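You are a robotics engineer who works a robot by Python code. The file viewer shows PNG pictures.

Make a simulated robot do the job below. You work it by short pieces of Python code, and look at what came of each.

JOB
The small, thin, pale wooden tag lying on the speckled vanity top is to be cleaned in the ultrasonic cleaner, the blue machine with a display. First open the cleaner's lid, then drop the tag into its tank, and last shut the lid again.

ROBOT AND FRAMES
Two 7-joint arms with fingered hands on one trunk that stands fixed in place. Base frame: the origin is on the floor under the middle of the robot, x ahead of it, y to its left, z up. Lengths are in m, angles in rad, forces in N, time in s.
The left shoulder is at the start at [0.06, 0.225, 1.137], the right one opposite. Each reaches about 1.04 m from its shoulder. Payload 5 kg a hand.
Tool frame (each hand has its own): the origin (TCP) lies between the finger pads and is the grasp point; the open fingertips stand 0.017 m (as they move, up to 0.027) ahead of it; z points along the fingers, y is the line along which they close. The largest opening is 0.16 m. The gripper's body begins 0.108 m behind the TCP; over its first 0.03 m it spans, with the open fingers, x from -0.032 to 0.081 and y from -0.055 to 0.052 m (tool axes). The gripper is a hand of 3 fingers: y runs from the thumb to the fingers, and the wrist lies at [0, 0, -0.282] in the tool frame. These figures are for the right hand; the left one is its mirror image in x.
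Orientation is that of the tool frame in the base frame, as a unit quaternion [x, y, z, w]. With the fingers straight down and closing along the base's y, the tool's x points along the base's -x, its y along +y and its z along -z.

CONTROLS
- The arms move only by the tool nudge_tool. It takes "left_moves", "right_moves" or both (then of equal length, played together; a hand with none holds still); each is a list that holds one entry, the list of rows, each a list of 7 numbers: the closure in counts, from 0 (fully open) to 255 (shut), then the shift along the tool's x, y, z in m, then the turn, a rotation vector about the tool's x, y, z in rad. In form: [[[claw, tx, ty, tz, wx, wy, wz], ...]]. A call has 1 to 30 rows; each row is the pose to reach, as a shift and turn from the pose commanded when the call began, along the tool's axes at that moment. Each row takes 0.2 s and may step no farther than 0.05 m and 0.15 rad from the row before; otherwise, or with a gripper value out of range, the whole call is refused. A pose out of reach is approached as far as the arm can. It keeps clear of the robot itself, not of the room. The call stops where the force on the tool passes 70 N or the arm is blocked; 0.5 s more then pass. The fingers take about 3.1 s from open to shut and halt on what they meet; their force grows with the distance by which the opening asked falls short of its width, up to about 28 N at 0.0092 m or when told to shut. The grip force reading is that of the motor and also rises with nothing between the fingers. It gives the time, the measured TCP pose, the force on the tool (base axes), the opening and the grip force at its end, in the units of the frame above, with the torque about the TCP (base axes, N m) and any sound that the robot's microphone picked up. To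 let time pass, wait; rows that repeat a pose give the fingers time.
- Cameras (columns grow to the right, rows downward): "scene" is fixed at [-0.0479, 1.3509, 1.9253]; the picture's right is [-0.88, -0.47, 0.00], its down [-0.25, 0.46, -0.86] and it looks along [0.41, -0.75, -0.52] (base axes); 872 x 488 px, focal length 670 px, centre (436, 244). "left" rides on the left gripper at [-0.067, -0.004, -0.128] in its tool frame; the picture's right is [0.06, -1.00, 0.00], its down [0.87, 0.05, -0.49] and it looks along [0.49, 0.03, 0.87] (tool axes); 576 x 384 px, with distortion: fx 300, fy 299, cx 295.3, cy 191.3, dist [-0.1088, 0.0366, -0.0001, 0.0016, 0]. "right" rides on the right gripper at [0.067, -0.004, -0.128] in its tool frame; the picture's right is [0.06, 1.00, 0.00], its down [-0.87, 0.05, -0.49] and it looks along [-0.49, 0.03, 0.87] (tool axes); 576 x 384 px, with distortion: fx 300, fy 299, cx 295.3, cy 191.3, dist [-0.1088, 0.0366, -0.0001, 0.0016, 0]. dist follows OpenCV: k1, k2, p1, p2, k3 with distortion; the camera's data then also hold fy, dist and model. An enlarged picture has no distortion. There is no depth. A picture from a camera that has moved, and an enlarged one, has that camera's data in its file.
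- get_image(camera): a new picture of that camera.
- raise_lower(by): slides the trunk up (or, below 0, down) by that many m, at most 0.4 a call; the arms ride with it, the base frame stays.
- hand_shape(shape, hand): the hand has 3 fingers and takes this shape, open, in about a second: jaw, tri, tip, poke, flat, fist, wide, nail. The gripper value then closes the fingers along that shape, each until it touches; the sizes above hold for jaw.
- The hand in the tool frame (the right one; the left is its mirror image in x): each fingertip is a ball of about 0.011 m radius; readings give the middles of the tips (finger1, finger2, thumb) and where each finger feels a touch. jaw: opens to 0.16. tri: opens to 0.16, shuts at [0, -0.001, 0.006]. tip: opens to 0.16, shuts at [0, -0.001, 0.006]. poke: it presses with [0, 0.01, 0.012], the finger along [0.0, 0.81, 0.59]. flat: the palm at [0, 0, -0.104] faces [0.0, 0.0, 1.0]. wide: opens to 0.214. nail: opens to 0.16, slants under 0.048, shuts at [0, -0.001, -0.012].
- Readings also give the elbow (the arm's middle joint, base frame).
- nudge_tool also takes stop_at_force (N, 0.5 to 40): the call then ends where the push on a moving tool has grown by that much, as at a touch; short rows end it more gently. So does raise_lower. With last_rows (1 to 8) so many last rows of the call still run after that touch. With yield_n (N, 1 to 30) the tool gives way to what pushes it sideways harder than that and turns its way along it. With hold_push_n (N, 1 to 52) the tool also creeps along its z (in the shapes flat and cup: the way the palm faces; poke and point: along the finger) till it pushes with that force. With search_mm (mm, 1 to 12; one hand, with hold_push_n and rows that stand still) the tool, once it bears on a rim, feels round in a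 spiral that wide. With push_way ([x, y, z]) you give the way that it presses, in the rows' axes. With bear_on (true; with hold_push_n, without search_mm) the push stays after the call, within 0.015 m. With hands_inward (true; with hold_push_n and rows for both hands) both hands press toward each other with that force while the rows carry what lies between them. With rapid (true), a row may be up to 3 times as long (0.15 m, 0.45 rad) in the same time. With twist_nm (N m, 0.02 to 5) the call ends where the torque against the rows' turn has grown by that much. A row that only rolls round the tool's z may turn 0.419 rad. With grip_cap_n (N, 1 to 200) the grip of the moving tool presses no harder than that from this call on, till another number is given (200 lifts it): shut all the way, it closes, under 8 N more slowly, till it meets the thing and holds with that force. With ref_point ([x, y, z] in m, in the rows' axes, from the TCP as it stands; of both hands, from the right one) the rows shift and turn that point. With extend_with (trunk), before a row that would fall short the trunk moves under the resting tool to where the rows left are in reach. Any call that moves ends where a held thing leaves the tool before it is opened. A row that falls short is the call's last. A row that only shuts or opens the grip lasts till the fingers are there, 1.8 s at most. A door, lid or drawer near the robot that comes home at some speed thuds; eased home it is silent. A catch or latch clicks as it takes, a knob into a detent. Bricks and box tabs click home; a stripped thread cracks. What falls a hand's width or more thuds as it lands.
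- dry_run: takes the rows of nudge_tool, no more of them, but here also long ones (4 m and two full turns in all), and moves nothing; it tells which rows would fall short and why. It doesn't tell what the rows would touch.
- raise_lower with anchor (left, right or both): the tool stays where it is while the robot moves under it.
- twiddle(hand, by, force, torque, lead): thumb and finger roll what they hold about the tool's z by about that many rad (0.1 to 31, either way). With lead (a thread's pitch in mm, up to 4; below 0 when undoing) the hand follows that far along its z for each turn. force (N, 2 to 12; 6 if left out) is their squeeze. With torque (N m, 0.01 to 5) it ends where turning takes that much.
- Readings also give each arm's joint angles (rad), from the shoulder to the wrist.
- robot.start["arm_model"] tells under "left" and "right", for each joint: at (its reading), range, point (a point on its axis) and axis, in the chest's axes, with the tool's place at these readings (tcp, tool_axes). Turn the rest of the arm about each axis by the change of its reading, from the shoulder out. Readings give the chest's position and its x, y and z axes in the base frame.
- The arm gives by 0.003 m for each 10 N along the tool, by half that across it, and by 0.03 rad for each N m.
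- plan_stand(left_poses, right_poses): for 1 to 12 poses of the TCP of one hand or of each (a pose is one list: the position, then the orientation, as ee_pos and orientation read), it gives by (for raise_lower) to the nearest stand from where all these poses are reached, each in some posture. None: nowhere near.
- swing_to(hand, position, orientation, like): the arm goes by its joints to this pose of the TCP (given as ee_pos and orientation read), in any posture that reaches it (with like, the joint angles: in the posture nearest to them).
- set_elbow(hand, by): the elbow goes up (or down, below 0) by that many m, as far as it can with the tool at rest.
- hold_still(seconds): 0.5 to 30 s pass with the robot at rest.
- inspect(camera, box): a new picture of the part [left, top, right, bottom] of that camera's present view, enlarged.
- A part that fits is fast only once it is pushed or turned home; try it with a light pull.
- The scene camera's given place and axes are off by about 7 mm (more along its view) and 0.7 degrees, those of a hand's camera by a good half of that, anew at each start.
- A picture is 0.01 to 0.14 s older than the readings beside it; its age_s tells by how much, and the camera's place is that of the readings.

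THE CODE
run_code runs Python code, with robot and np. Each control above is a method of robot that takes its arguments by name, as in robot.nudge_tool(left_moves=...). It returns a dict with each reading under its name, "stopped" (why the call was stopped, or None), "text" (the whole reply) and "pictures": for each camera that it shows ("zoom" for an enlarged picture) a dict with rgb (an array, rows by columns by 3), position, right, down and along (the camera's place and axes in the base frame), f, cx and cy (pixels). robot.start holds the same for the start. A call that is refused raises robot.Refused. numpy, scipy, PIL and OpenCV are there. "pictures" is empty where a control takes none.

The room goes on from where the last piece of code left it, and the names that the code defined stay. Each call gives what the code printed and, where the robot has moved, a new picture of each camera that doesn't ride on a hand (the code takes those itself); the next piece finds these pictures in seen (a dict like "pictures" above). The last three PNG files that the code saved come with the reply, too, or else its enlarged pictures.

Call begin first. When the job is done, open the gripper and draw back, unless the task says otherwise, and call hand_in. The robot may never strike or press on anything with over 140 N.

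Request:
begin()

```text
The code runs in /workdir/runs/start0.
clock: 0.0
left_ee_pos: [0.4916, 0.3774, 1.2861]
left_orientation: [0.001, 1.0, 0.0, -0.001]
left_force: [-0.2, -1.0, 0.0]
left_torque: [0.0, 0.02, 0.0]
left_finger_gap: 0.1599
left_finger_force: 0.0
left_shape: jaw
left_fingertips: [[-0.0155, 0.0915, 0.006], [0.0144, 0.091, 0.0054], [0.0001, -0.0921, 0.0054]]
left_joint angles: [-0.038, 0.108, -0.031, 1.398, -1.011, 2.004, 0.892]
left_elbow: [0.1415, 0.3606, 1.5132]
right_ee_pos: [0.4491, -0.0158, 1.3084]
right_orientation: [0.0, 1.0, 0.0, 0.001]
right_force: [-0.1, -0.4, -0.2]
right_torque: [-0.01, -0.02, 0.0]
right_finger_gap: 0.1602
right_finger_force: 0.1
right_shape: jaw
right_fingertips: [[0.0149, 0.0903, 0.007], [-0.0151, 0.0894, 0.0067], [0.0007, -0.0922, 0.0045]]
right_joint angles: [-0.89, 0.34, -0.22, 1.381, -0.873, 2.025, -1.564]
right_elbow: [0.175, -0.2287, 1.5234]
trunk travel left (down, up): [-0.525, 0.065]
chest position: [0.0007, 0.0001, 1.1362]
chest axes: [[1.0, 0.0, -0.0001], [0.0, 1.0, -0.0001], [0.0001, 0.0001, 1.0]]
at 0 s; pictures: scene
```

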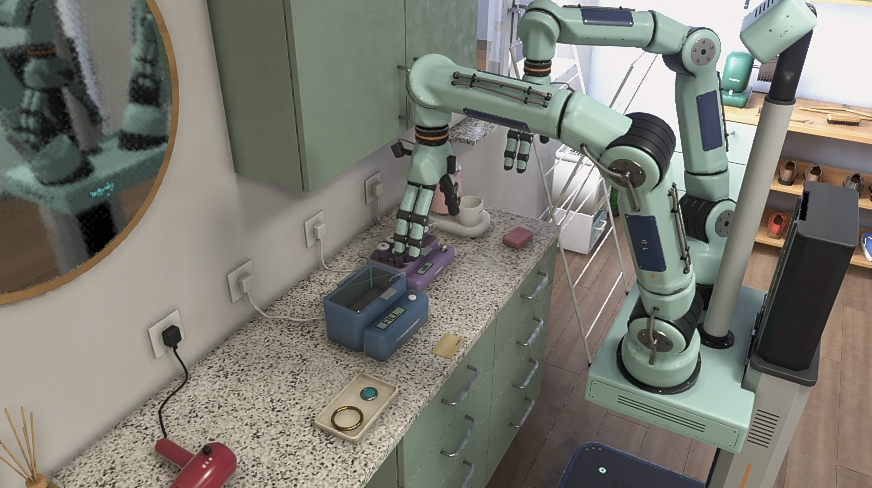

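```python
from PIL import Image
import numpy as np
def save(p,name):
    Image.fromarray(np.asarray(p['rgb']).astype('uint8')).save(name)
print(robot.start.keys())
print(robot.start['arm_model'])
r=robot.inspect(camera='scene',box=[300,230,480,380]); save(r['pictures']['zoom'],'z1.png')
print({k:v for k,v in r['pictures']['zoom'].items() if k!='rgb'})
r=robot.get_image(camera='left'); L0=r['pictures']['left']; save(L0,'l.png');print({k:v for k,v in L0.items() if k!='rgb'})
r=robot.get_image(camera='right'); R0=r['pictures']['right']; save(R0,'r.png')
print(r['text'])
```

```text
dict_keys(['stopped', 'text', 'clock', 'left_ee_pos', 'left_orientation', 'left_force', 'left_torque', 'left_finger_gap', 'left_finger_force', 'left_shape', 'left_fingertips', 'left_joint angles', 'left_elbow', 'right_ee_pos', 'right_orientation', 'right_force', 'right_torque', 'right_finger_gap', 'right_finger_force', 'right_shape', 'right_fingertips', 'right_joint angles', 'right_elbow', 'trunk travel left (down, up)', 'chest position', 'chest axes', 'pictures', 'arm_model'])
{'left': {'at': [-0.03857, 0.10769, -0.03176, 1.39749, -1.01055, 2.00329, 0.89151], 'range': [[-2.25147, 2.25147], [-1.46608, 2.05949], [-2.56563, 2.56563], [0.03491, 2.56563], [-2.86234, 2.86234], [-2.86234, 2.86234], [-3.00197, 3.00197]], 'point': [[0.0599, 0.1662, -0.1603], [0.0599, 0.2247, 0.0001], [0.0729, 0.2653, 0.1128], [0.1417, 0.3584, 0.372], [0.252, 0.3734, 0.4158], [0.4917, 0.3772, 0.4312], [0.4918, 0.3771, 0.3612]], 'axis': [[-0.0001, 0.3428, 0.9394], [0.0385, 0.9387, -0.3426], [-0.1073, -0.3369, -0.9354], [0.007, 0.9405, -0.3396], [-0.9978, -0.0158, -0.0642], [-0.5441, 0.6738, 0.4999], [-0.0001, 0.0002, 1.0]], 'slides': [False, False, False, False, False, False, False], 'tcp': [0.4918, 0.3771, 0.1495], 'tool_axes':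 [[-1.0, 0.0, -0.0001], [0.0, 1.0, -0.0002], [0.0001, -0.0002, -1.0]]}, 'right': {'at': [-0.89082, 0.34034, -0.21991, 1.38003, -0.87284, 2.02441, -1.56364], 'range': [[-2.25147, 2.25147], [-1.46608, 2.05949], [-2.56563, 2.56563], [0.03491, 2.56563], [-2.86234, 2.86234], [-2.86234, 2.86234], [-3.00197, 3.00197]], 'point': [[0.0599, -0.1663, -0.1604], [0.0599, -0.2249, 0.0001], [0.0852, -0.2345, 0.1175], [0.1733, -0.2314, 0.3873], [0.2634, -0.1682, 0.4343], [0.4494, -0.0173, 0.4532], [0.4494, -0.0173, 0.3832]], 'axis': [[0.0001, 0.343, -0.9394], [-0.7776, 0.5906, 0.2156], [0.2099, -0.0794, 0.9745], [-0.6296, 0.7516, 0.1969], [0.7743, 0.6279, 0.079], [-0.0057, 0.8664, -0.4993], [0.0, 0.001, -1.0]], 'slides': [False, False, False, False, False, False, False], 'tcp': [0.4494, -0.0171, 0.1715], 'tool_axes': [[-1.0, 0.0005, 0.0], [0.0005, 1.0, 0.001], [0.0, 0.001, -1.0]]}}
{'position': array([-0.0479,  1.3509,  1.9253]), 'right': array([-0.8802, -0.4747,  0.    ]), 'down': array([-0.2455,  0.4552, -0.8559]), 'along': array([ 0.4063, -0.7533, -0.5172]), 'f': 2181.0, 'cx': 585.7, 'cy': 45.5, 'age_s': 0.093}
{'position': array([0.559 , 0.3719, 1.4133]), 'right': array([-6.280e-02, -9.981e-01,  2.000e-04]), 'down': array([-0.8693,  0.0549,  0.491 ]), 'along': array([-0.4901,  0.0307, -0.8712]), 'f': 300.0, 'cx': 295.3, 'cy': 191.3, 'fy': 299.0, 'dist': array([-1.088e-01,  3.660e-02, -1.000e-04,  1.600e-03,  0.000e+00]), 'model': 'radial', 'age_s': 0.047}
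taken
at 0 s; pictures: z1.png, l.png, r.png
```

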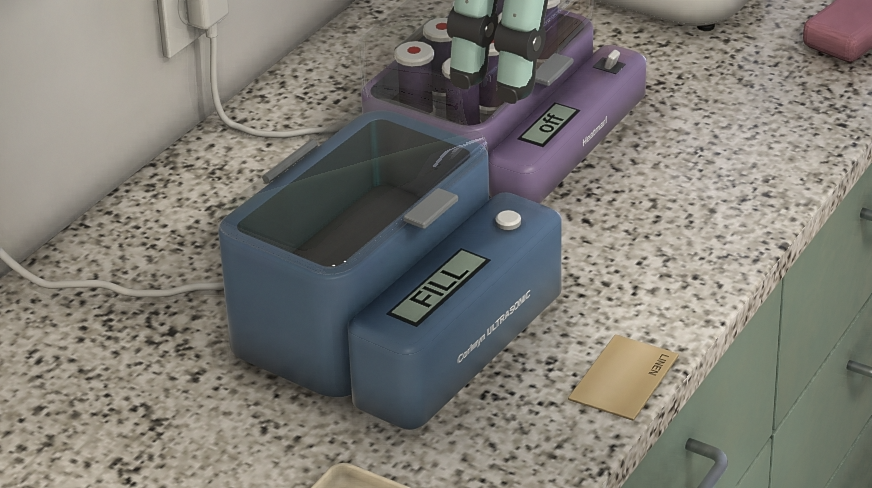

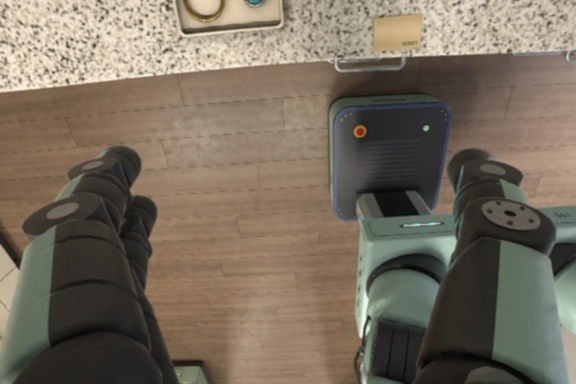

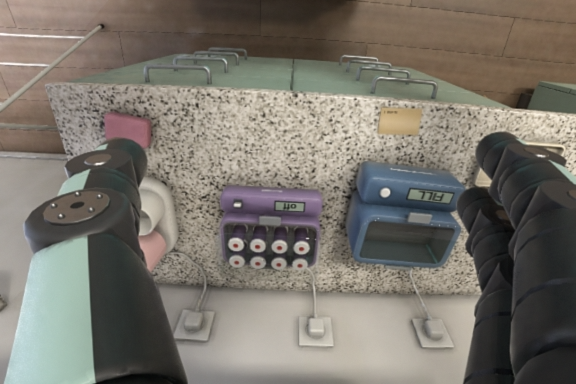

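```python
import cv2
from scipy.spatial.transform import Rotation as Rot
def ray(p,u,v):
    if 'dist' in p and p.get('dist') is not None:
        K=np.array([[p['f'],0,p['cx']],[0,p.get('fy',p['f']),p['cy']],[0,0,1]])
        xy=cv2.undistortPointsIter(np.array([[[u,v]]],float),K,np.array(p['dist'],float),None,None,(3,100,1e-9)).ravel()
    else:
        xy=((u-p['cx'])/p['f'],(v-p['cy'])/p.get('fy',p['f']))
    d=xy[0]*np.array(p['right'])+xy[1]*np.array(p['down'])+np.array(p['along'])
    return np.array(p['position']),d/np.linalg.norm(d)
def proj(p,X):
    d=np.array(X,float)-p['position']
    c=np.array([d@p['right'],d@p['down'],d@p['along']])
    if 'dist' in p and p.get('dist') is not None:
        K=np.array([[p['f'],0,p['cx']],[0,p.get('fy',p['f']),p['cy']],[0,0,1]])
        return cv2.projectPoints(c.reshape(1,3),np.zeros(3),np.zeros(3),K,np.array(p['dist'],float))[0].ravel()
    return np.array([p['cx']+p['f']*c[0]/c[2],p['cy']+p.get('fy',p['f'])*c[1]/c[2]])
def tri(*obs):
    A=np.zeros((3,3));b=np.zeros(3);rs=[ray(*o) for o in obs]
    for o,d in rs:
        M=np.eye(3)-np.outer(d,d);A+=M;b+=M@o
    X=np.linalg.solve(A,b)
    return X.round(4),[round(float(np.linalg.norm(np.cross(X-o,d))),4) for o,d in rs]
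def onz(p,u,v,z):
    o,d=ray(p,u,v);return (o+d*(z-o[2])/d[2]).round(4)
S1=robot.inspect(camera='scene',box=[300,230,480,380])['pictures']['zoom']
R1=robot.inspect(camera='right',box=[330,150,490,290])['pictures']['zoom'];save(R1,'r1.png')
R2=robot.inspect(camera='right',box=[350,80,450,150])['pictures']['zoom'];save(R2,'r2.png')
L1=robot.inspect(camera='left',box=[350,0,450,70])['pictures']['zoom'];save(L1,'l1.png')
```

```text
at 0 s; pictures: r1.png, r2.png, l1.png
```

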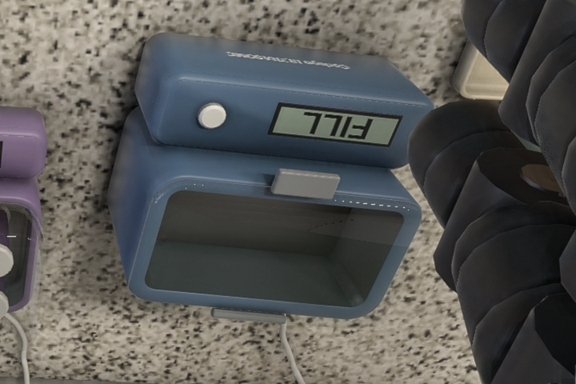

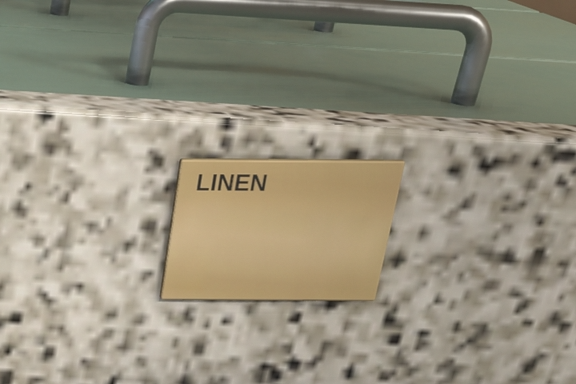

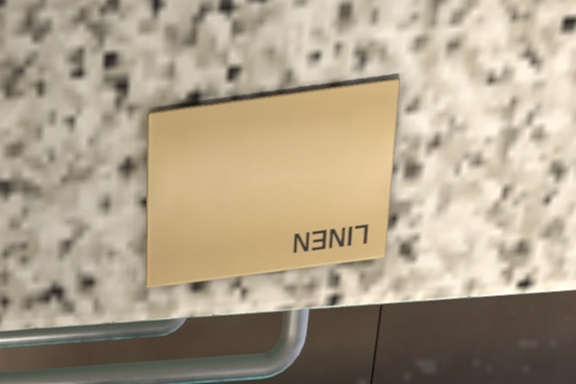

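```python
# corners: A = near 'L' corner (front right)
tagS=[(678,352),(635,418),(569,399),(615,335)]
tagR=[(181,159),(404,162),(375,299),(162,298)]
tagL=[(385,256),(147,287),(149,113),(399,79)]
for s,r_,l in zip(tagS,tagR,tagL):
    print(tri((S1,*s),(R1 if 0 else R2,*r_),(L1,*l)), tri((R2,*r_),(L1,*l)))
print('tab')
for s,r_ in [((458,194),(278,169)),((421,222),(340,175)),((404,217),(333,198)),((442,188),(273,192))]:
    print(tri((S1,*s),(R1,*r_)))
print('button',tri((S1,508,217),(R1,211,116)))
print('disp')
for s,r_ in [((492,258),(279,102)),((417,327),(403,116)),((386,315),(389,147)),((461,249),(268,134))]:
    print(tri((S1,*s),(R1,*r_)))
print('hinge',tri((S1,316,142),(R1,212,313)),tri((S1,265,178),(R1,285,319)))
print('tank',tri((S1,375,118),(R1,147,287)),tri((S1,234,226),(R1,361,305)),tri((S1,335,268),(R1,404,212)),tri((S1,473,148),(R1,171,192)))
```

```text
(array([0.5161, 0.1557, 0.8504]), [0.0006, 0.0025, 0.0025]) (array([0.5163, 0.1559, 0.8486]), [0.0024, 0.0024])
(array([0.5113, 0.2388, 0.8503]), [0.0009, 0.0022, 0.0028]) (array([0.5117, 0.2389, 0.8509]), [0.0025, 0.0025])
(array([0.5646, 0.2422, 0.8499]), [0.0006, 0.0022, 0.0027]) (array([0.5646, 0.242 , 0.8515]), [0.0024, 0.0024])
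(array([0.5693, 0.1592, 0.85  ]), [0.0004, 0.0019, 0.0021]) (array([0.5696, 0.1593, 0.8497]), [0.002, 0.002])
tab
(array([0.6753, 0.2096, 0.9786]), [0.002, 0.002])
(array([0.6787, 0.2548, 0.9792]), [0.0032, 0.0032])
(array([0.6957, 0.2544, 0.9794]), [0.001, 0.001])
(array([0.6913, 0.2094, 0.9803]), [0.0001, 0.0001])
button (array([0.6569, 0.1688, 0.9386]), [0.0012, 0.0012])
disp
(array([0.6433, 0.2169, 0.9358]), [0.0009, 0.0009])
(array([0.6502, 0.3124, 0.934 ]), [0.0008, 0.0008])
(array([0.6777, 0.311 , 0.9336]), [0.0009, 0.0009])
(array([0.6714, 0.2162, 0.9341]), [0.0006, 0.0006])
hinge (array([0.8163, 0.1942, 0.9727]), [0.0009, 0.0009]) (array([0.8211, 0.2546, 0.9724]), [0.0021, 0.0021])
tank (array([0.7965, 0.1392, 0.9692]), [0.0016, 0.0016]) (array([0.8067, 0.3137, 0.9691]), [0.0029, 0.0029]) (array([0.7142, 0.3184, 0.9674]), [0.0018, 0.0018]) (array([0.704 , 0.1408, 0.9709]), [0.0015, 0.0015])
at 0 s; pictures: none, as the robot has not moved
```

```python
S0=robot.start['pictures']['scene']
print('sock',tri((S0,243,283),(R0,434,330)),tri((S0,317,229),(R0,316,328)))
def onx(p,u,v,x):
    o,d=ray(p,u,v);return (o+d*(x-o[0])/d[0]).round(4)
def ony(p,u,v,y):
    o,d=ray(p,u,v);return (o+d*(y-o[1])/d[1]).round(4)
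print('wall-counter',onz(S0,60,473,.85),onz(S0,300,295,.85))
print('edge',onz(S0,400,440,.85),onz(S0,558,230,.85))
xw=onz(S0,60,473,.85)[0]
c=onx(S0,237,172,xw);print(c)
print(onz(S0,305,190,c[2]),ony(S0,305,190,c[1]),onz(S0,407,131,c[2]))
r=robot.inspect(camera='scene',box=[190,0,560,260]); save(r['pictures']['zoom'],'z1.png')
r=robot.inspect(camera='scene',box=[318,250,434,330]); save(r['pictures']['zoom'],'z2.png')
```

```text
sock (array([1.0245, 0.3688, 0.9789]), [0.0033, 0.0033]) (array([1.0222, 0.0687, 0.9814]), [0.0043, 0.0043])
wall-counter [1.0361 0.9105 0.85  ] [0.9976 0.2016 0.85  ]
edge [0.4871 0.5176 0.85  ] [ 0.4932 -0.4778  0.85  ]
[1.0361 0.3179 1.261 ]
[0.8384 0.3177 1.261 ] [0.8382 0.3179 1.2611] [ 0.8174 -0.091   1.261 ]
at 0 s; pictures: z1.png, z2.png
```

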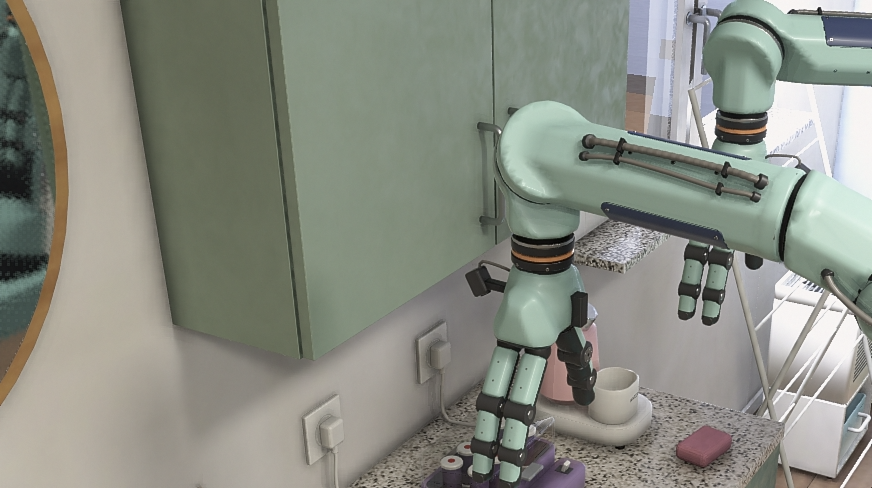

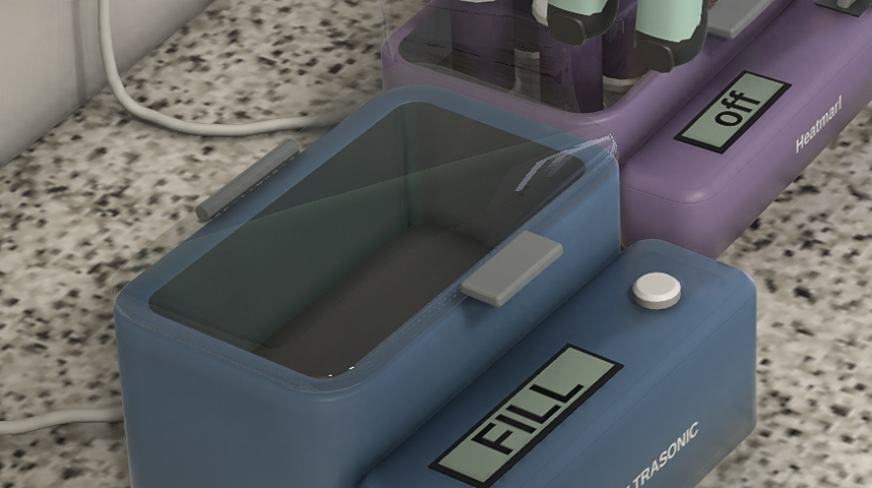

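```python
from scipy.spatial.transform import Slerp
ST={'r':robot.start}
def upd(r):
    if 'left_ee_pos' in r: ST['r']=r
    return r
def pose(h):
    r=ST['r'];return np.array(r[h+'_ee_pos'],float),Rot.from_quat(r[h+'_orientation'])
def brief(r,h='left'):
    print('stopped:',r.get('stopped'),'t',r.get('clock'))
    for k in ['ee_pos','orientation','force','torque','finger_gap','finger_force','fingertips','joint angles','elbow']:
        print(' ',k,r.get(h+'_'+k))
    for k in r:
        if 'touch' in k or 'sound' in k or 'hear' in k: print(' ',k,r[k])
def mkrows(h,wps,grip,step=0.03,astep=0.1,base=None):
    p0,R0_=base if base else pose(h)
    rows=[];pp,RR=p0,R0_
    for w in wps:
        p,R=np.array(w[0],float),w[1]
        g=w[2] if len(w)>2 else grip
        n=int(max(1,np.ceil(np.linalg.norm(p-pp)/step-1e-6),np.ceil((RR.inv()*R).magnitude()/astep-1e-6)))
        dr=(RR.inv()*R).as_rotvec()
        for i in range(1,n+1):
            pi=pp+(p-pp)*i/n;Ri=RR*Rot.from_rotvec(dr*i/n)
            rows.append([float(g)]+R0_.inv().apply(pi-p0).tolist()+(R0_.inv()*Ri).as_rotvec().tolist())
        pp,RR=p,R
    return rows
G={'left':0,'right':0}
def go(h,wps,grip=None,step=0.03,astep=0.1,**kw):
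    if grip is not None: G[h]=grip
    rows=mkrows(h,wps,G[h],step,astep)
    assert len(rows)<=30,len(rows)
    G[h]=rows[-1][0]
    return upd(robot.nudge_tool(**{h+'_moves':[rows]},**kw))
def dry(h,wps,step=0.05,astep=0.15):
    rows=mkrows(h,wps,G[h],step,astep)
    return robot.dry_run(**{h+'_moves':[rows]})['text']
def ori(z,y):
    z=np.array(z,float);z/=np.linalg.norm(z);y=np.array(y,float);y-=z*(y@z);y/=np.linalg.norm(y)
    return Rot.from_matrix(np.column_stack([np.cross(y,z),y,z]))
yaw=-0.065
FW=np.array([np.cos(yaw),np.sin(yaw),0]);LF=np.array([-np.sin(yaw),np.cos(yaw),0]);UP=np.array([0,0,1.])
def Rl(pitch,up=1):
    a=np.radians(pitch);return ori(FW*np.cos(a)-UP*np.sin(a),up*(FW*np.sin(a)+UP*np.cos(a)))
for up in (1,-1):
    print(up,dry('left',[([0.55,0.24,1.12],Rl(25,up)),([0.68,0.232,0.98],Rl(25,up)),([0.83,0.225,1.11],Rl(45,up))],step=0.1,astep=0.2))
    print(robot.plan_stand(left_poses=[[0.68,0.232,0.98]+Rl(25,up).as_quat().tolist(),[0.83,0.225,1.11]+Rl(45,up).as_quat().tolist()])['text'])
```

```text
1 left hand would fall short: row 9, 10, 11, 12, 13 (row 9: joint 4 at its end (1 is at the shoulder); short by 0.01 m and 0.087 rad; another posture of the arm reaches the last pose; with extend_with the robot looks for a place from which the rows are in reach)
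left fingertips at the last pose, as now bent (base frame): [[0.898, 0.206, 1.171], [0.9, 0.236, 1.171], [0.77, 0.229, 1.042]]
by: 0.0
-1 left hand would fall short: row 10, 11 (row 10: joint 4 at its end (1 is at the shoulder); short by 0.023 m and 0.175 rad; another posture of the arm reaches the last pose; with extend_with the robot looks for a place from which the rows are in reach)
left fingertips at the last pose, as now bent (base frame): [[0.772, 0.244, 1.042], [0.77, 0.214, 1.042], [0.899, 0.221, 1.173]]
by: 0.0
at 0 s; pictures: scene
```

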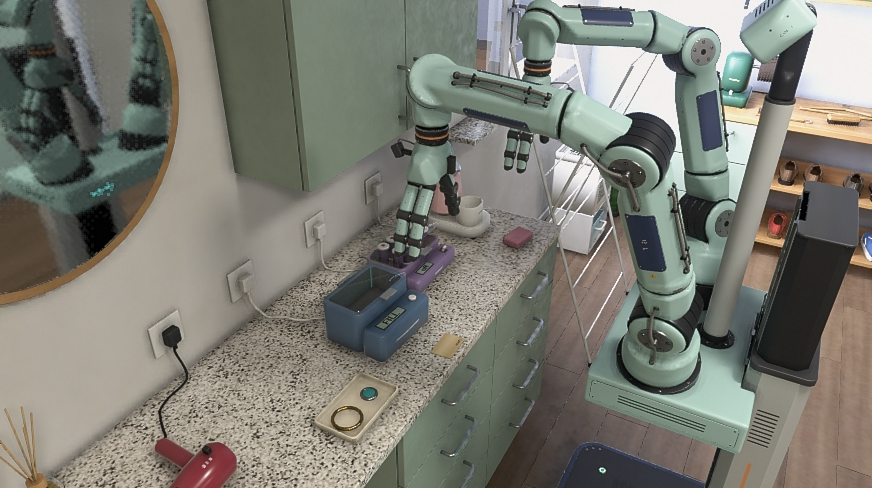

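```python
wp=[([0.66,0.30,1.22],Rl(30,1))]
print(dry('left',wp))
wp2=[([0.66,0.30,1.22],Rl(30,-1))]
print(dry('left',wp2))
```

```text
every row is in reach
left fingertips at the last pose, as now bent (base frame): [[0.71, 0.282, 1.296], [0.712, 0.312, 1.296], [0.619, 0.303, 1.138]]
every row is in reach
left fingertips at the last pose, as now bent (base frame): [[0.621, 0.318, 1.139], [0.62, 0.288, 1.139], [0.711, 0.297, 1.298]]
at 0 s; pictures: scene
```

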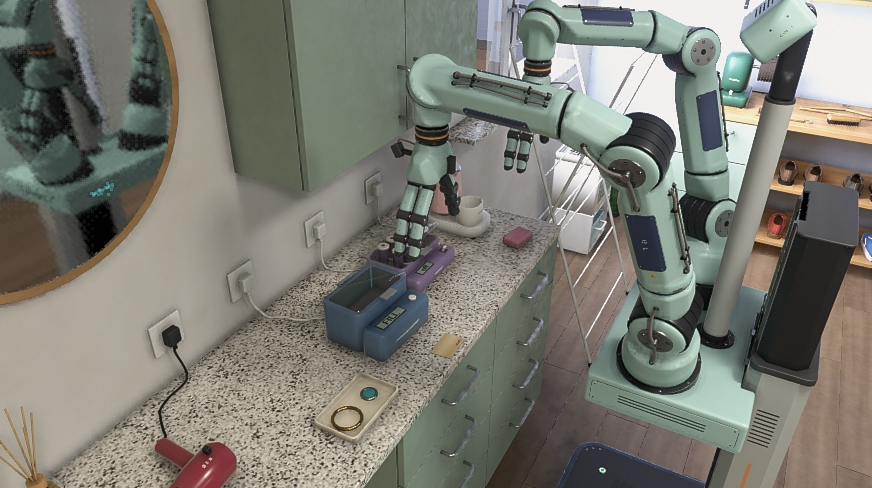

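```python
r=go('left',[([0.65,0.30,1.20],Rl(30,1))],grip=200);brief(r)
r=upd(robot.hold_still(seconds=1));brief(r)
def zoomat(cam,X,half,name,aspect=None):
    p=robot.get_image(camera=cam)['pictures'][cam]
    u,v=proj(p,X);H,W=p['rgb'].shape[:2]
    hw=half;hh=half*H/W
    u=min(max(u,hw),W-hw);v=min(max(v,hh),H-hh)
    z=robot.inspect(camera=cam,box=[int(u-hw),int(v-hh),int(u+hw),int(v+hh)])['pictures']['zoom']
    save(z,name);return z
def pic(cam,name=None):
    p=robot.get_image(camera=cam)['pictures'][cam];save(p,name or cam+'.png');return p
Z=zoomat('scene',[0.6,0.3,1.22],130,'z1.png');Lp=pic('left');Rp=pic('right')
```

```text
stopped: None t 4.7
  ee_pos [0.6504, 0.3008, 1.2002]
  orientation [0.632, 0.592, 0.342, 0.364]
  force [-0.7, -0.6, 0.8]
  torque [0.03, 0.02, -0.01]
  finger_gap 0.0334
  finger_force 0.1
  fingertips [[-0.0148, 0.0275, 0.0055], [0.0155, 0.0284, 0.0062], [0.0002, -0.0299, 0.0054]]
  joint angles [-0.019, 0.002, -0.063, 2.203, -2.58, 0.168, 2.143]
  elbow [0.0996, 0.3651, 1.5142]
stopped: None t 5.7
  ee_pos [0.6503, 0.3009, 1.2006]
  orientation [0.632, 0.592, 0.343, 0.364]
  force [-0.2, -0.1, -0.1]
  torque [0.01, -0.02, 0.04]
  finger_gap 0.0334
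  finger_force 0.1
  fingertips [[-0.0148, 0.0275, 0.0055], [0.0155, 0.0284, 0.0062], [0.0002, -0.0299, 0.0054]]
  joint angles [-0.019, 0.002, -0.063, 2.203, -2.58, 0.169, 2.142]
  elbow [0.0996, 0.3651, 1.5142]
at 6 s; pictures: scene, z1.png, left.png, right.png
```

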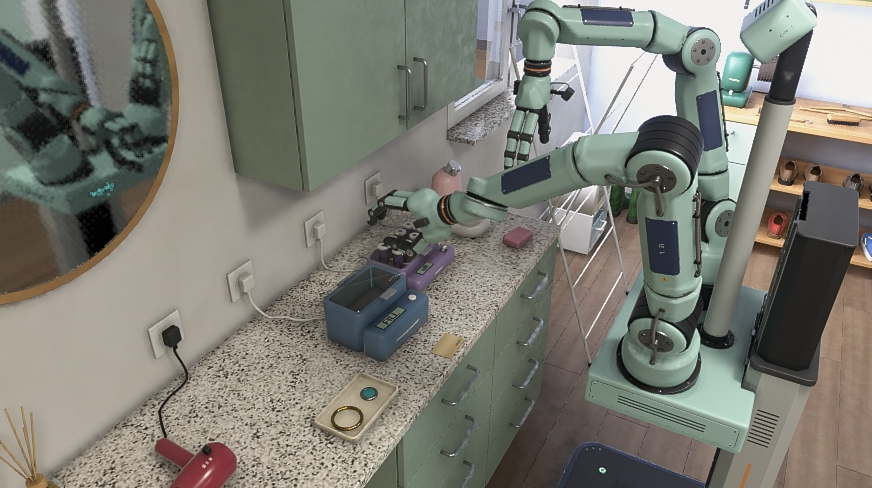

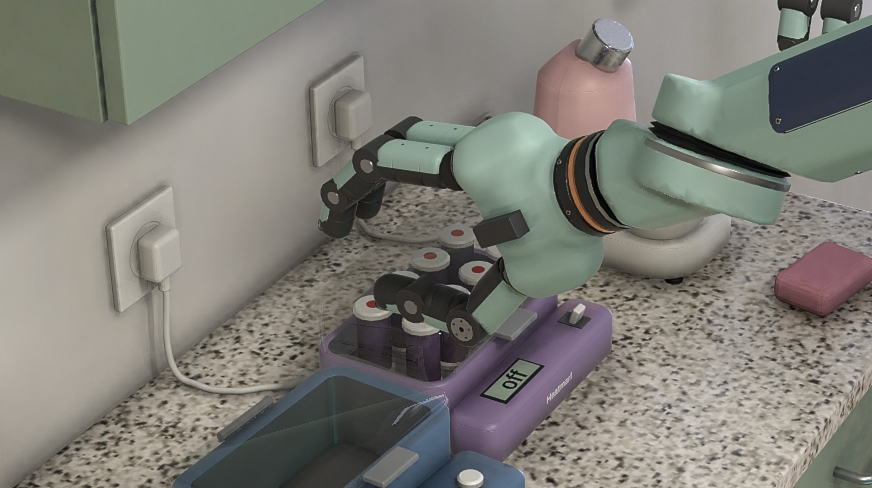

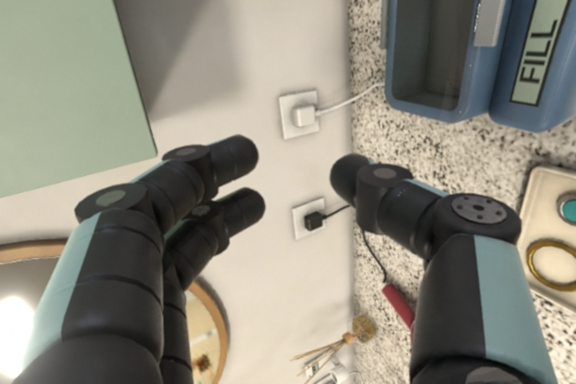

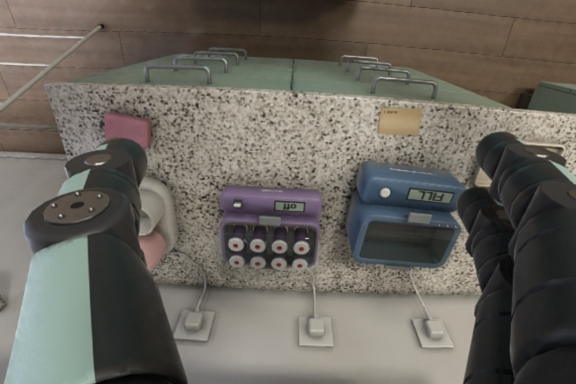

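```python
def ontool(p,u,v,h,x):
    P,R=pose(h);o,d=ray(p,u,v);o=R.inv().apply(o-P);d=R.inv().apply(d)
    return (o+d*(x-o[0])/d[0]).round(4)
Z2=zoomat('scene',[0.6,0.3,1.22],72,'z1.png')
for n,(u,v,x) in dict(f_tip=(335,226,.015),f_j3=(331,197,.028),f_j2=(364,166,.028),f_base=(455,168,.015),t_tip=(387,290,0),t_j2=(413,309,.013),t_j1=(461,327,.016),t_base=(510,290,0)).items():
    print(n,ontool(Z,u,v,'left',x))
L2=robot.inspect(camera='left',box=[370,0,576,140])['pictures']['zoom'];save(L2,'l1.png')
```

```text
f_tip [0.015  0.0279 0.0018]
f_j3 [ 0.028   0.0491 -0.0201]
f_j2 [ 0.028   0.0611 -0.0581]
f_base [ 0.015   0.0397 -0.1136]
t_tip [ 0.     -0.0261  0.0007]
t_j2 [ 0.013  -0.0393 -0.026 ]
t_j1 [ 0.016  -0.058  -0.0601]
t_base [ 0.     -0.0476 -0.0967]
at 6 s; pictures: z1.png, l1.png
```

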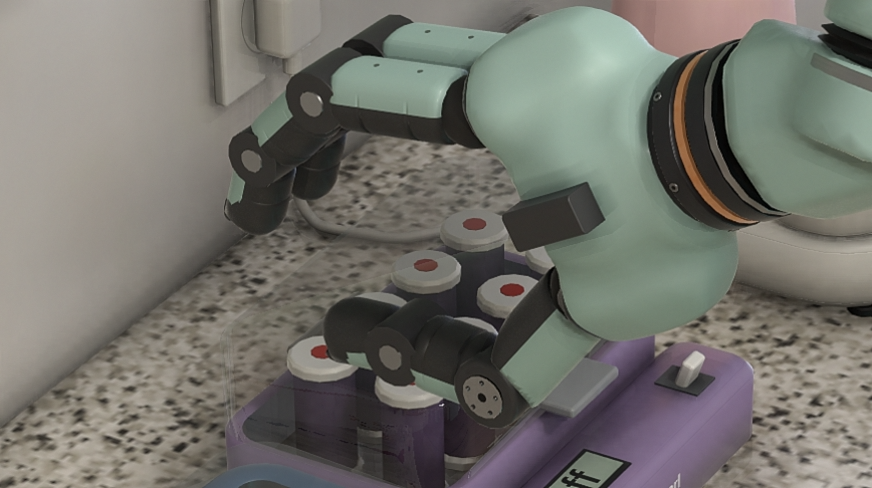

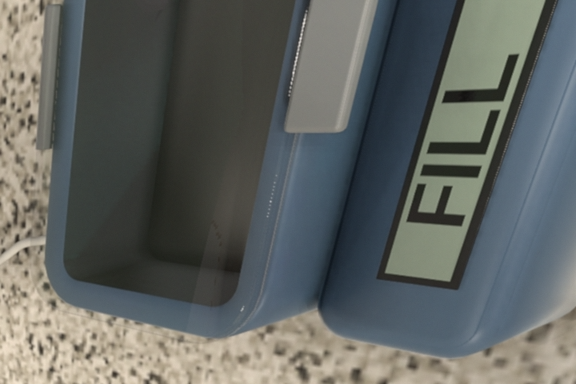

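```python
print(tri((S1,421,222),(R1,340,175),(L2,343,131)),tri((S1,404,217),(R1,333,198),(L2,286,131)))
print(tri((S1,417,327),(R1,403,116),(L2,459,289)),tri((S1,386,315),(R1,389,147),(L2,376,280)))
print('hinge',tri((S1,265,178),(R1,285,319),(L2,44,149)))
TH=np.array([0,-0.030,0.0055])
def tcp_for(pt,R,off): return np.array(pt)-R.apply(off)
R30=Rl(30)
wps=[(tcp_for([0.63,0.236,1.06],R30,TH),R30),(tcp_for([0.64,0.235,0.985],R30,TH),R30)]
print(dry('left',wps+[(tcp_for([0.68,0.233,0.958],R30,TH),R30),(tcp_for([0.73,0.23,1.06],Rl(35),TH),Rl(35)),(tcp_for([0.83,0.225,1.09],Rl(45),TH),Rl(45))],step=0.03))
r=go('left',wps,step=0.02);brief(r)
Z=zoomat('scene',[0.68,0.23,0.99],72,'z1.png');Lp=pic('left');Rz=zoomat('right',[0.68,0.23,0.99],60,'r1.png')
```

```text
(array([0.6806, 0.2536, 0.9794]), [0.0016, 0.005, 0.0036]) (array([0.698 , 0.2529, 0.98  ]), [0.0012, 0.0036, 0.0047])
(array([0.6535, 0.3102, 0.9334]), [0.0015, 0.0044, 0.0056]) (array([0.6807, 0.3091, 0.9335]), [0.0014, 0.0042, 0.0054])
hinge (array([0.8219, 0.2534, 0.9727]), [0.0015, 0.0032, 0.0023])
left hand would fall short: row 8, 9, 10 (row 8: joint 5 at its end (1 is at the shoulder); short by 0.01 m and 0.017 rad; another posture of the arm reaches the last pose; with extend_with the robot looks for a place from which the rows are in reach)
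left fingertips at the last pose, as now bent (base frame): [[0.871, 0.206, 1.131], [0.873, 0.236, 1.131], [0.83, 0.224, 1.091]]
stopped: None t 8.7
  ee_pos [0.6501, 0.2341, 1.0251]
  orientation [0.634, 0.595, 0.336, 0.361]
  force [-0.1, -0.2, -0.4]
  torque [-0.03, -0.04, 0.01]
  finger_gap 0.0334
  finger_force 0.0
  fingertips [[-0.0148, 0.0275, 0.0055], [0.0155, 0.0284, 0.0062], [0.0002, -0.0299, 0.0054]]
  joint angles [1.035, 0.873, 1.267, 2.393, -2.854, 1.203, 1.356]
  elbow [0.2553, 0.5476, 1.2869]
at 9 s; pictures: scene, z1.png, left.png, r1.png
```

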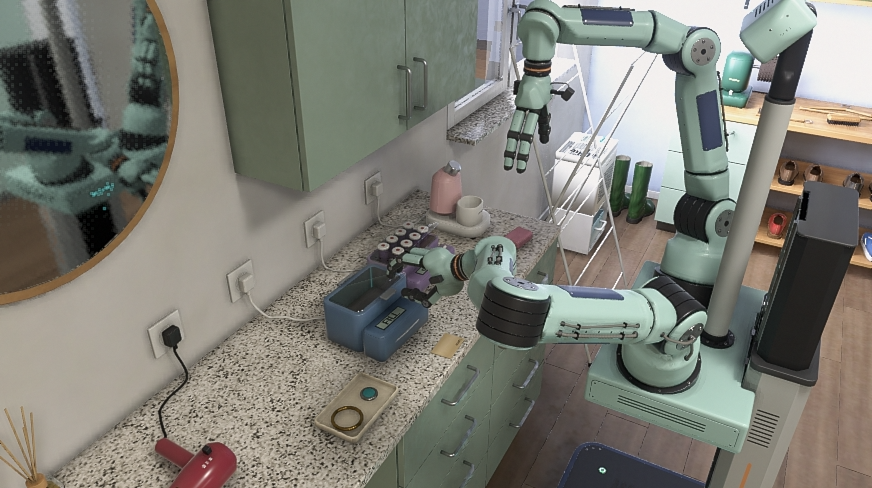

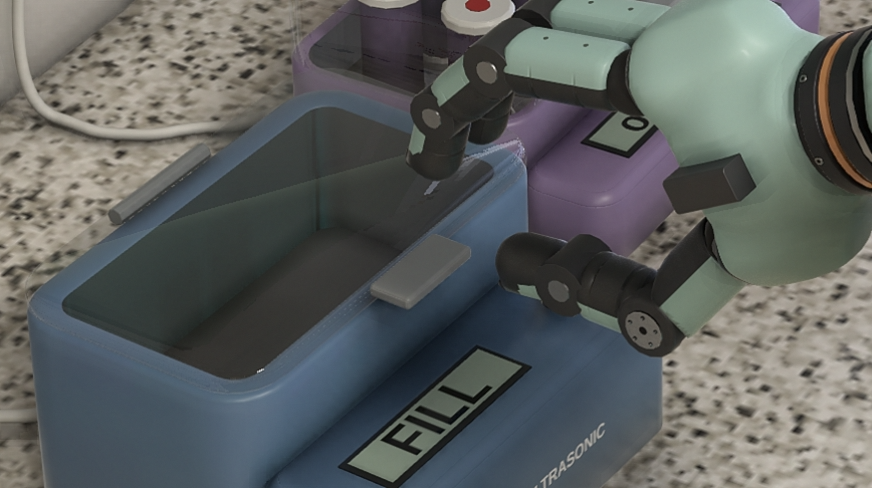

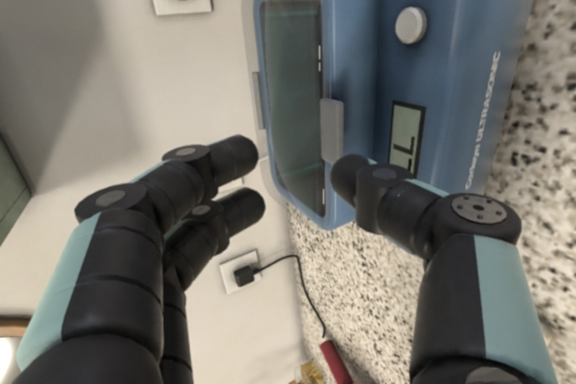

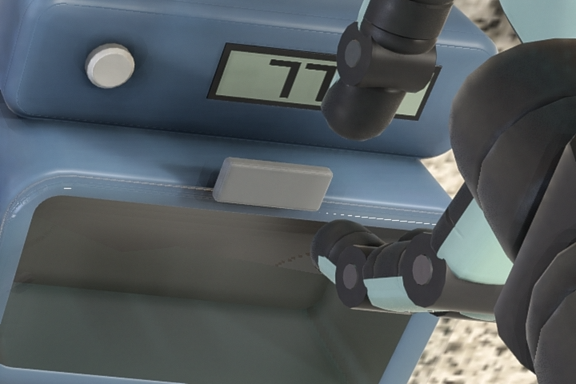

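```python
from scipy.optimize import least_squares
AM=robot.start['arm_model']
def fk(h,q,chest=None,allp=False):
    m=AM[h];ch=np.array(ST['r']['chest position'] if chest is None else chest)
    Rm=np.eye(3);t=np.zeros(3);pts=[]
    for i in range(7):
        a=np.array(m['axis'][i]);a=a/np.linalg.norm(a);p=np.array(m['point'][i])
        pts.append(Rm@p+t+ch)
        Ri=Rot.from_rotvec(a*(q[i]-m['at'][i])).as_matrix()
        t=Rm@(p-Ri@p)+t;Rm=Rm@Ri
    P=Rm@np.array(m['tcp'])+t+ch;R=Rot.from_matrix(Rm@np.array(m['tool_axes']).T)
    return (P,R,pts) if allp else (P,R)
def ik(h,P,R,q0,w=0.01,chest=None):
    rg=np.array(AM[h]['range']);q0=np.clip(q0,rg[:,0]+.02,rg[:,1]-.02)
    def f(q):
        p,r=fk(h,q,chest);return np.r_[p-P,0.3*(r*R.inv()).as_rotvec(),w*(q-q0)]
    s=least_squares(f,q0,bounds=(rg[:,0],rg[:,1]));return s.x,np.linalg.norm(s.fun[:6])
print(fk('left',ST['r']['left_joint angles'])[0],ST['r']['left_ee_pos'],ST['r']['chest position'])
rng=np.random.default_rng(0);rg=np.array(AM['left']['range'])
Pt=tcp_for([0.68,0.233,0.958],R30,TH)
for i in range(16):
    q0=np.r_[rng.uniform(-.5,1),rng.uniform(0,1),rng.uniform(-.5,1.3),2.2,rng.uniform(-2.5,2.5,3)]
    q,e=ik('left',Pt,R30,q0,0.002)
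    if e<1e-3: print(q.round(2),fk('left',q,allp=True)[2][3].round(2))
L3=robot.inspect(camera='left',box=[230,40,440,180])['pictures']['zoom'];save(L3,'l1.png')
```

```text
[0.65133428 0.232892   1.02436699] [0.6501, 0.2341, 1.0251] [0.0008, -0.0001, 1.1367]
[-0.69  0.79 -0.93  2.29  2.57  0.96 -3.  ] [0.31 0.16 1.44]
[-0.24  0.57 -0.36  2.29  2.86  0.87  2.75] [0.31 0.29 1.45]
[ 0.36  0.57  0.34  2.29  0.45 -0.9  -0.45] [0.3  0.4  1.41]
[ 0.5   0.61  0.51  2.29  0.52 -0.93 -0.57] [0.3  0.43 1.39]
[ 0.27  0.56  0.24  2.29  0.41 -0.89 -0.38] [0.3  0.39 1.42]
[ 0.85  0.82  0.98  2.29  0.74 -1.08 -0.96] [0.29 0.51 1.31]
[-0.3   0.59 -0.44  2.29  0.15 -0.87  0.13] [0.31 0.28 1.45]
[-0.74  0.84 -1.    2.28 -0.09 -0.98  0.73] [0.31 0.14 1.44]
[ 0.16  0.55  0.1   2.29  0.36 -0.88 -0.28] [0.3  0.37 1.43]
[ 0.34  0.57  0.32  2.29  0.45 -0.9  -0.43] [0.3  0.4  1.41]
[-0.25  0.58 -0.37  2.29  2.86  0.87  2.76] [0.31 0.29 1.45]
at 9 s; pictures: l1.png
```

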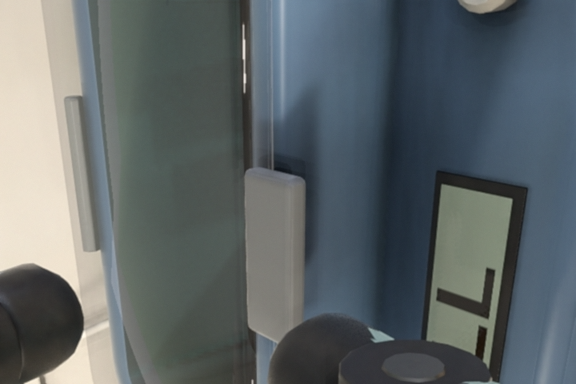

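```python
print(tri((S1,458,194),(R1,278,169),(L3,297,177)),tri((S1,442,188),(R1,273,192),(L3,246,169)))
Pa=np.array([0.64,0.30,1.17])
r=go('left',[([0.64,0.25,1.08],R30),(Pa,R30)]);brief(r)
qa,e=ik('left',Pa,R30,np.array([0.16,0.3,0.1,2.29,0.36,-0.4,-0.28]),0.003);print(qa.round(2),e)
q0=np.array(r['left_joint angles'])
for s in np.linspace(0,1,7):
    P,R,pts=fk('left',q0+(qa-q0)*s,allp=True);print(P.round(3),R.apply([0,0,1]).round(2),pts[3].round(2))
```

```text
(array([0.676 , 0.2075, 0.9774]), [0.0023, 0.003, 0.0028]) (array([0.6921, 0.2071, 0.9793]), [0.0008, 0.0026, 0.003])
stopped: None t 10.3
  ee_pos [0.6397, 0.3004, 1.1716]
  orientation [0.63, 0.592, 0.343, 0.367]
  force [-0.4, 0.9, 0.2]
  torque [-0.02, -0.02, 0.01]
  finger_gap 0.0334
  finger_force 0.1
  fingertips [[-0.0148, 0.0275, 0.0055], [0.0155, 0.0284, 0.0062], [0.0002, -0.0299, 0.0054]]
  joint angles [1.431, 0.611, 1.726, 2.281, -2.253, 0.848, 1.127]
  elbow [0.129, 0.5418, 1.3758]
[ 0.16  0.02  0.08  2.28  0.31 -0.26 -0.55] 5.4797210111897706e-05
[0.64 0.3  1.17] [ 0.87 -0.06 -0.5 ] [0.13 0.54 1.37]
[0.602 0.232 1.075] [ 0.66 -0.2  -0.72] [0.17 0.51 1.4 ]
[0.567 0.189 1.032] [ 0.5  -0.3  -0.81] [0.18 0.47 1.43]
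[0.56  0.169 1.028] [ 0.47 -0.36 -0.81] [0.19 0.43 1.46]
[0.583 0.177 1.055] [ 0.56 -0.36 -0.75] [0.17 0.4  1.48]
[0.619 0.22  1.107] [ 0.73 -0.26 -0.64] [0.14 0.38 1.5 ]
[0.64 0.3  1.17] [ 0.86 -0.06 -0.5 ] [0.11 0.37 1.51]
at 10 s; pictures: scene
```

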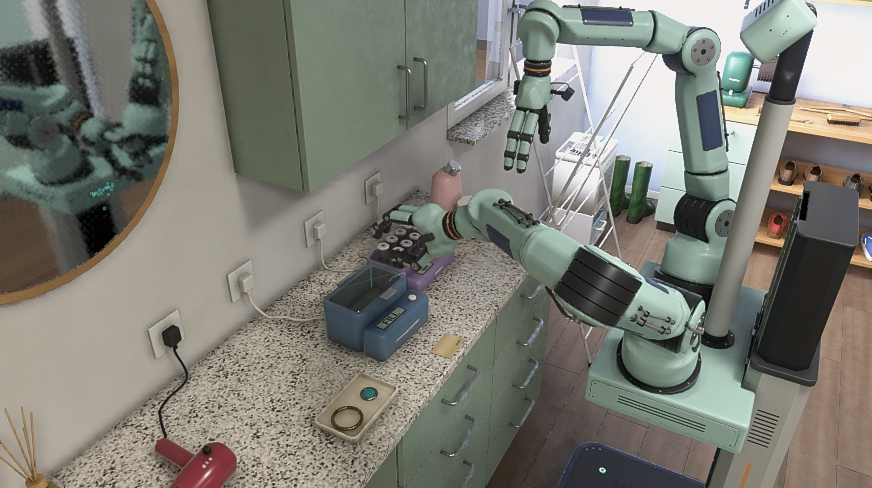

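```python
Pa=np.array([0.64,0.36,1.25])
r=go('left',[(Pa,R30)])
r=upd(robot.set_elbow(hand='left',by=0.12));brief(r)
q0=np.array(r['left_joint angles'])
qa,e=ik('left',Pa,R30,np.r_[q0[:4],0.36,-0.3,-0.28],0.003);print(qa.round(2),e)
for s in np.linspace(0,1,7):
    P,R,pts=fk('left',q0+(qa-q0)*s,allp=True);print(P.round(3),R.apply([0,0,1]).round(2),pts[3].round(2))
```

```text
stopped: None t 13.8
  ee_pos [0.6395, 0.3597, 1.2508]
  orientation [0.633, 0.59, 0.344, 0.365]
  force [0.2, 0.7, 0.8]
  torque [0.02, -0.02, 0.02]
  finger_gap 0.0334
  finger_force 0.1
  fingertips [[-0.0148, 0.0275, 0.0055], [0.0155, 0.0284, 0.0062], [0.0002, -0.0299, 0.0054]]
  joint angles [2.244, 0.164, 2.194, 2.094, -1.175, 0.185, 0.597]
  elbow [0.0564, 0.4143, 1.4922]
[ 2.25  0.16  2.2   2.09 -1.09  0.18  0.52] 0.0008450262696481605
[0.64  0.359 1.25 ] [ 0.87 -0.06 -0.5 ] [0.06 0.41 1.49]
[0.64  0.359 1.25 ] [ 0.87 -0.06 -0.5 ] [0.06 0.41 1.49]
[0.64  0.359 1.25 ] [ 0.87 -0.06 -0.5 ] [0.06 0.41 1.49]
[0.64 0.36 1.25] [ 0.86 -0.06 -0.5 ] [0.06 0.41 1.49]
[0.64 0.36 1.25] [ 0.86 -0.06 -0.5 ] [0.06 0.41 1.49]
[0.64 0.36 1.25] [ 0.86 -0.06 -0.5 ] [0.06 0.41 1.49]
[0.64 0.36 1.25] [ 0.86 -0.06 -0.5 ] [0.06 0.41 1.49]
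at 14 s; pictures: scene
```

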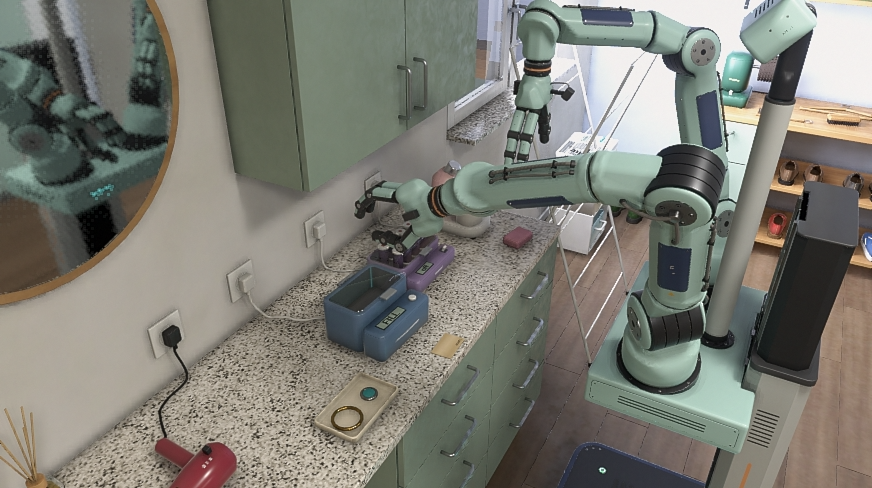

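```python
qa,e=ik('left',Pa,R30,np.r_[0.1,0,0,2.1,0.3,0,-0.4],0.003);print(qa.round(2),e)
ok=True
for s in np.linspace(0,1,9):
    P,R,pts=fk('left',q0+(qa-q0)*s,allp=True);print(P.round(3),R.apply([0,0,1]).round(2),pts[3].round(2))
    ok&=P[2]>1.14 and P[0]<0.70 and P[1]>0.22
if ok:
    r=upd(robot.swing_to(hand='left',position=Pa.tolist(),orientation=R30.as_quat().tolist(),like=qa.tolist()));brief(r)
    print(dry('left',wps+[(tcp_for([0.68,0.233,0.958],R30,TH),R30),(tcp_for([0.73,0.23,1.06],Rl(35),TH),Rl(35)),(tcp_for([0.83,0.225,1.09],Rl(45),TH),Rl(45))],step=0.03))
```

```text
[ 0.09 -0.09 -0.07  2.09  0.15  0.09 -0.62] 5.288925755976137e-05
[0.64  0.359 1.25 ] [ 0.87 -0.06 -0.5 ] [0.06 0.41 1.49]
[0.645 0.346 1.219] [ 0.83 -0.09 -0.55] [0.08 0.41 1.49]
[0.648 0.336 1.198] [ 0.81 -0.1  -0.58] [0.09 0.4  1.5 ]
[0.649 0.329 1.187] [ 0.79 -0.1  -0.6 ] [0.1  0.39 1.5 ]
[0.649 0.328 1.186] [ 0.79 -0.1  -0.61] [0.11 0.38 1.51]
[0.649 0.33  1.195] [ 0.8  -0.08 -0.6 ] [0.1  0.37 1.51]
[0.647 0.337 1.211] [ 0.82 -0.07 -0.57] [0.09 0.36 1.51]
[0.644 0.347 1.231] [ 0.84 -0.06 -0.54] [0.08 0.36 1.52]
[0.64 0.36 1.25] [ 0.86 -0.06 -0.5 ] [0.06 0.37 1.51]
stopped: None t 21.4
  ee_pos [0.6393, 0.3603, 1.2498]
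  orientation [0.633, 0.592, 0.342, 0.364]
  force [-0.1, 0.0, -0.4]
  torque [-0.01, 0.03, 0.03]
  finger_gap 0.0334
  finger_force 0.0
  fingertips [[-0.0148, 0.0275, 0.0055], [0.0155, 0.0284, 0.0062], [0.0002, -0.0299, 0.0054]]
  joint angles [0.129, -0.086, -0.03, 2.091, 0.216, 0.093, -0.679]
  elbow [0.0637, 0.3668, 1.5149]
every row is in reach
left fingertips at the last pose, as now bent (base frame): [[0.871, 0.207, 1.132], [0.873, 0.237, 1.131], [0.831, 0.225, 1.091]]
at 21 s; pictures: scene
```

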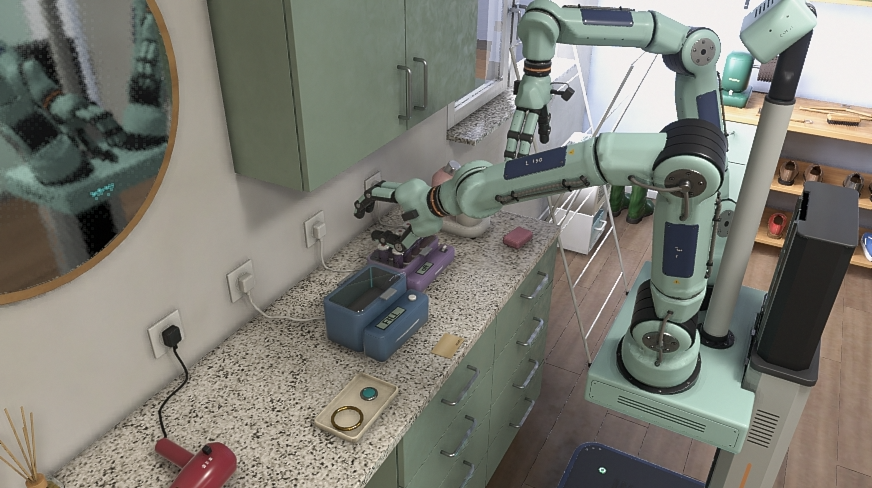

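```python
r=go('left',[(tcp_for([0.63,0.236,1.06],R30,TH),R30)],step=0.02);brief(r)
r=go('left',[(tcp_for([0.648,0.233,0.968],R30,TH),R30)],step=0.01,stop_at_force=4);brief(r)
def tips(h='left'):
    P,R=pose(h);return (P+R.apply(np.array(ST['r'][h+'_fingertips']))).round(4)
print(tips())
Z=zoomat('scene',[0.68,0.23,0.99],72,'z1.png');L4=robot.inspect(camera='left',box=[200,60,440,220])['pictures']['zoom'];save(L4,'l1.png');Rz=zoomat('right',[0.68,0.23,0.99],50,'r1.png')
print([proj(p,tips()[2]) for p in (Z,L4,Rz)])
```

```text
stopped: None t 24.1
  ee_pos [0.6417, 0.2341, 1.0888]
  orientation [0.633, 0.592, 0.342, 0.364]
  force [-0.2, 0.2, 0.8]
  torque [-0.01, 0.01, 0.0]
  finger_gap 0.0334
  finger_force 0.1
  fingertips [[-0.0148, 0.0275, 0.0055], [0.0155, 0.0284, 0.0062], [0.0002, -0.0299, 0.0054]]
  joint angles [0.108, 0.227, 0.141, 2.393, 0.473, -0.644, -0.45]
  elbow [0.1857, 0.3659, 1.4921]
stopped: None t 28.2
  ee_pos [0.6575, 0.2327, 0.9974]
  orientation [0.631, 0.592, 0.341, 0.368]
  force [-0.3, -0.5, 0.1]
  torque [-0.01, 0.0, 0.02]
  finger_gap 0.0334
  finger_force 0.0
  fingertips [[-0.0148, 0.0275, 0.0055], [0.0155, 0.0284, 0.0062], [0.0002, -0.0299, 0.0054]]
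  joint angles [0.19, 0.485, 0.141, 2.382, 0.368, -0.923, -0.265]
  elbow [0.2781, 0.3775, 1.4404]
[[0.6749 0.2168 1.0186]
 [0.678  0.247  1.0189]
 [0.6474 0.2334 0.9688]]
[array([503.72041043, 317.37241627]), array([370.25718544, 274.05123922]), array([296.35596504,  76.06402167])]
at 28 s; pictures: scene, z1.png, l1.png, r1.png
```

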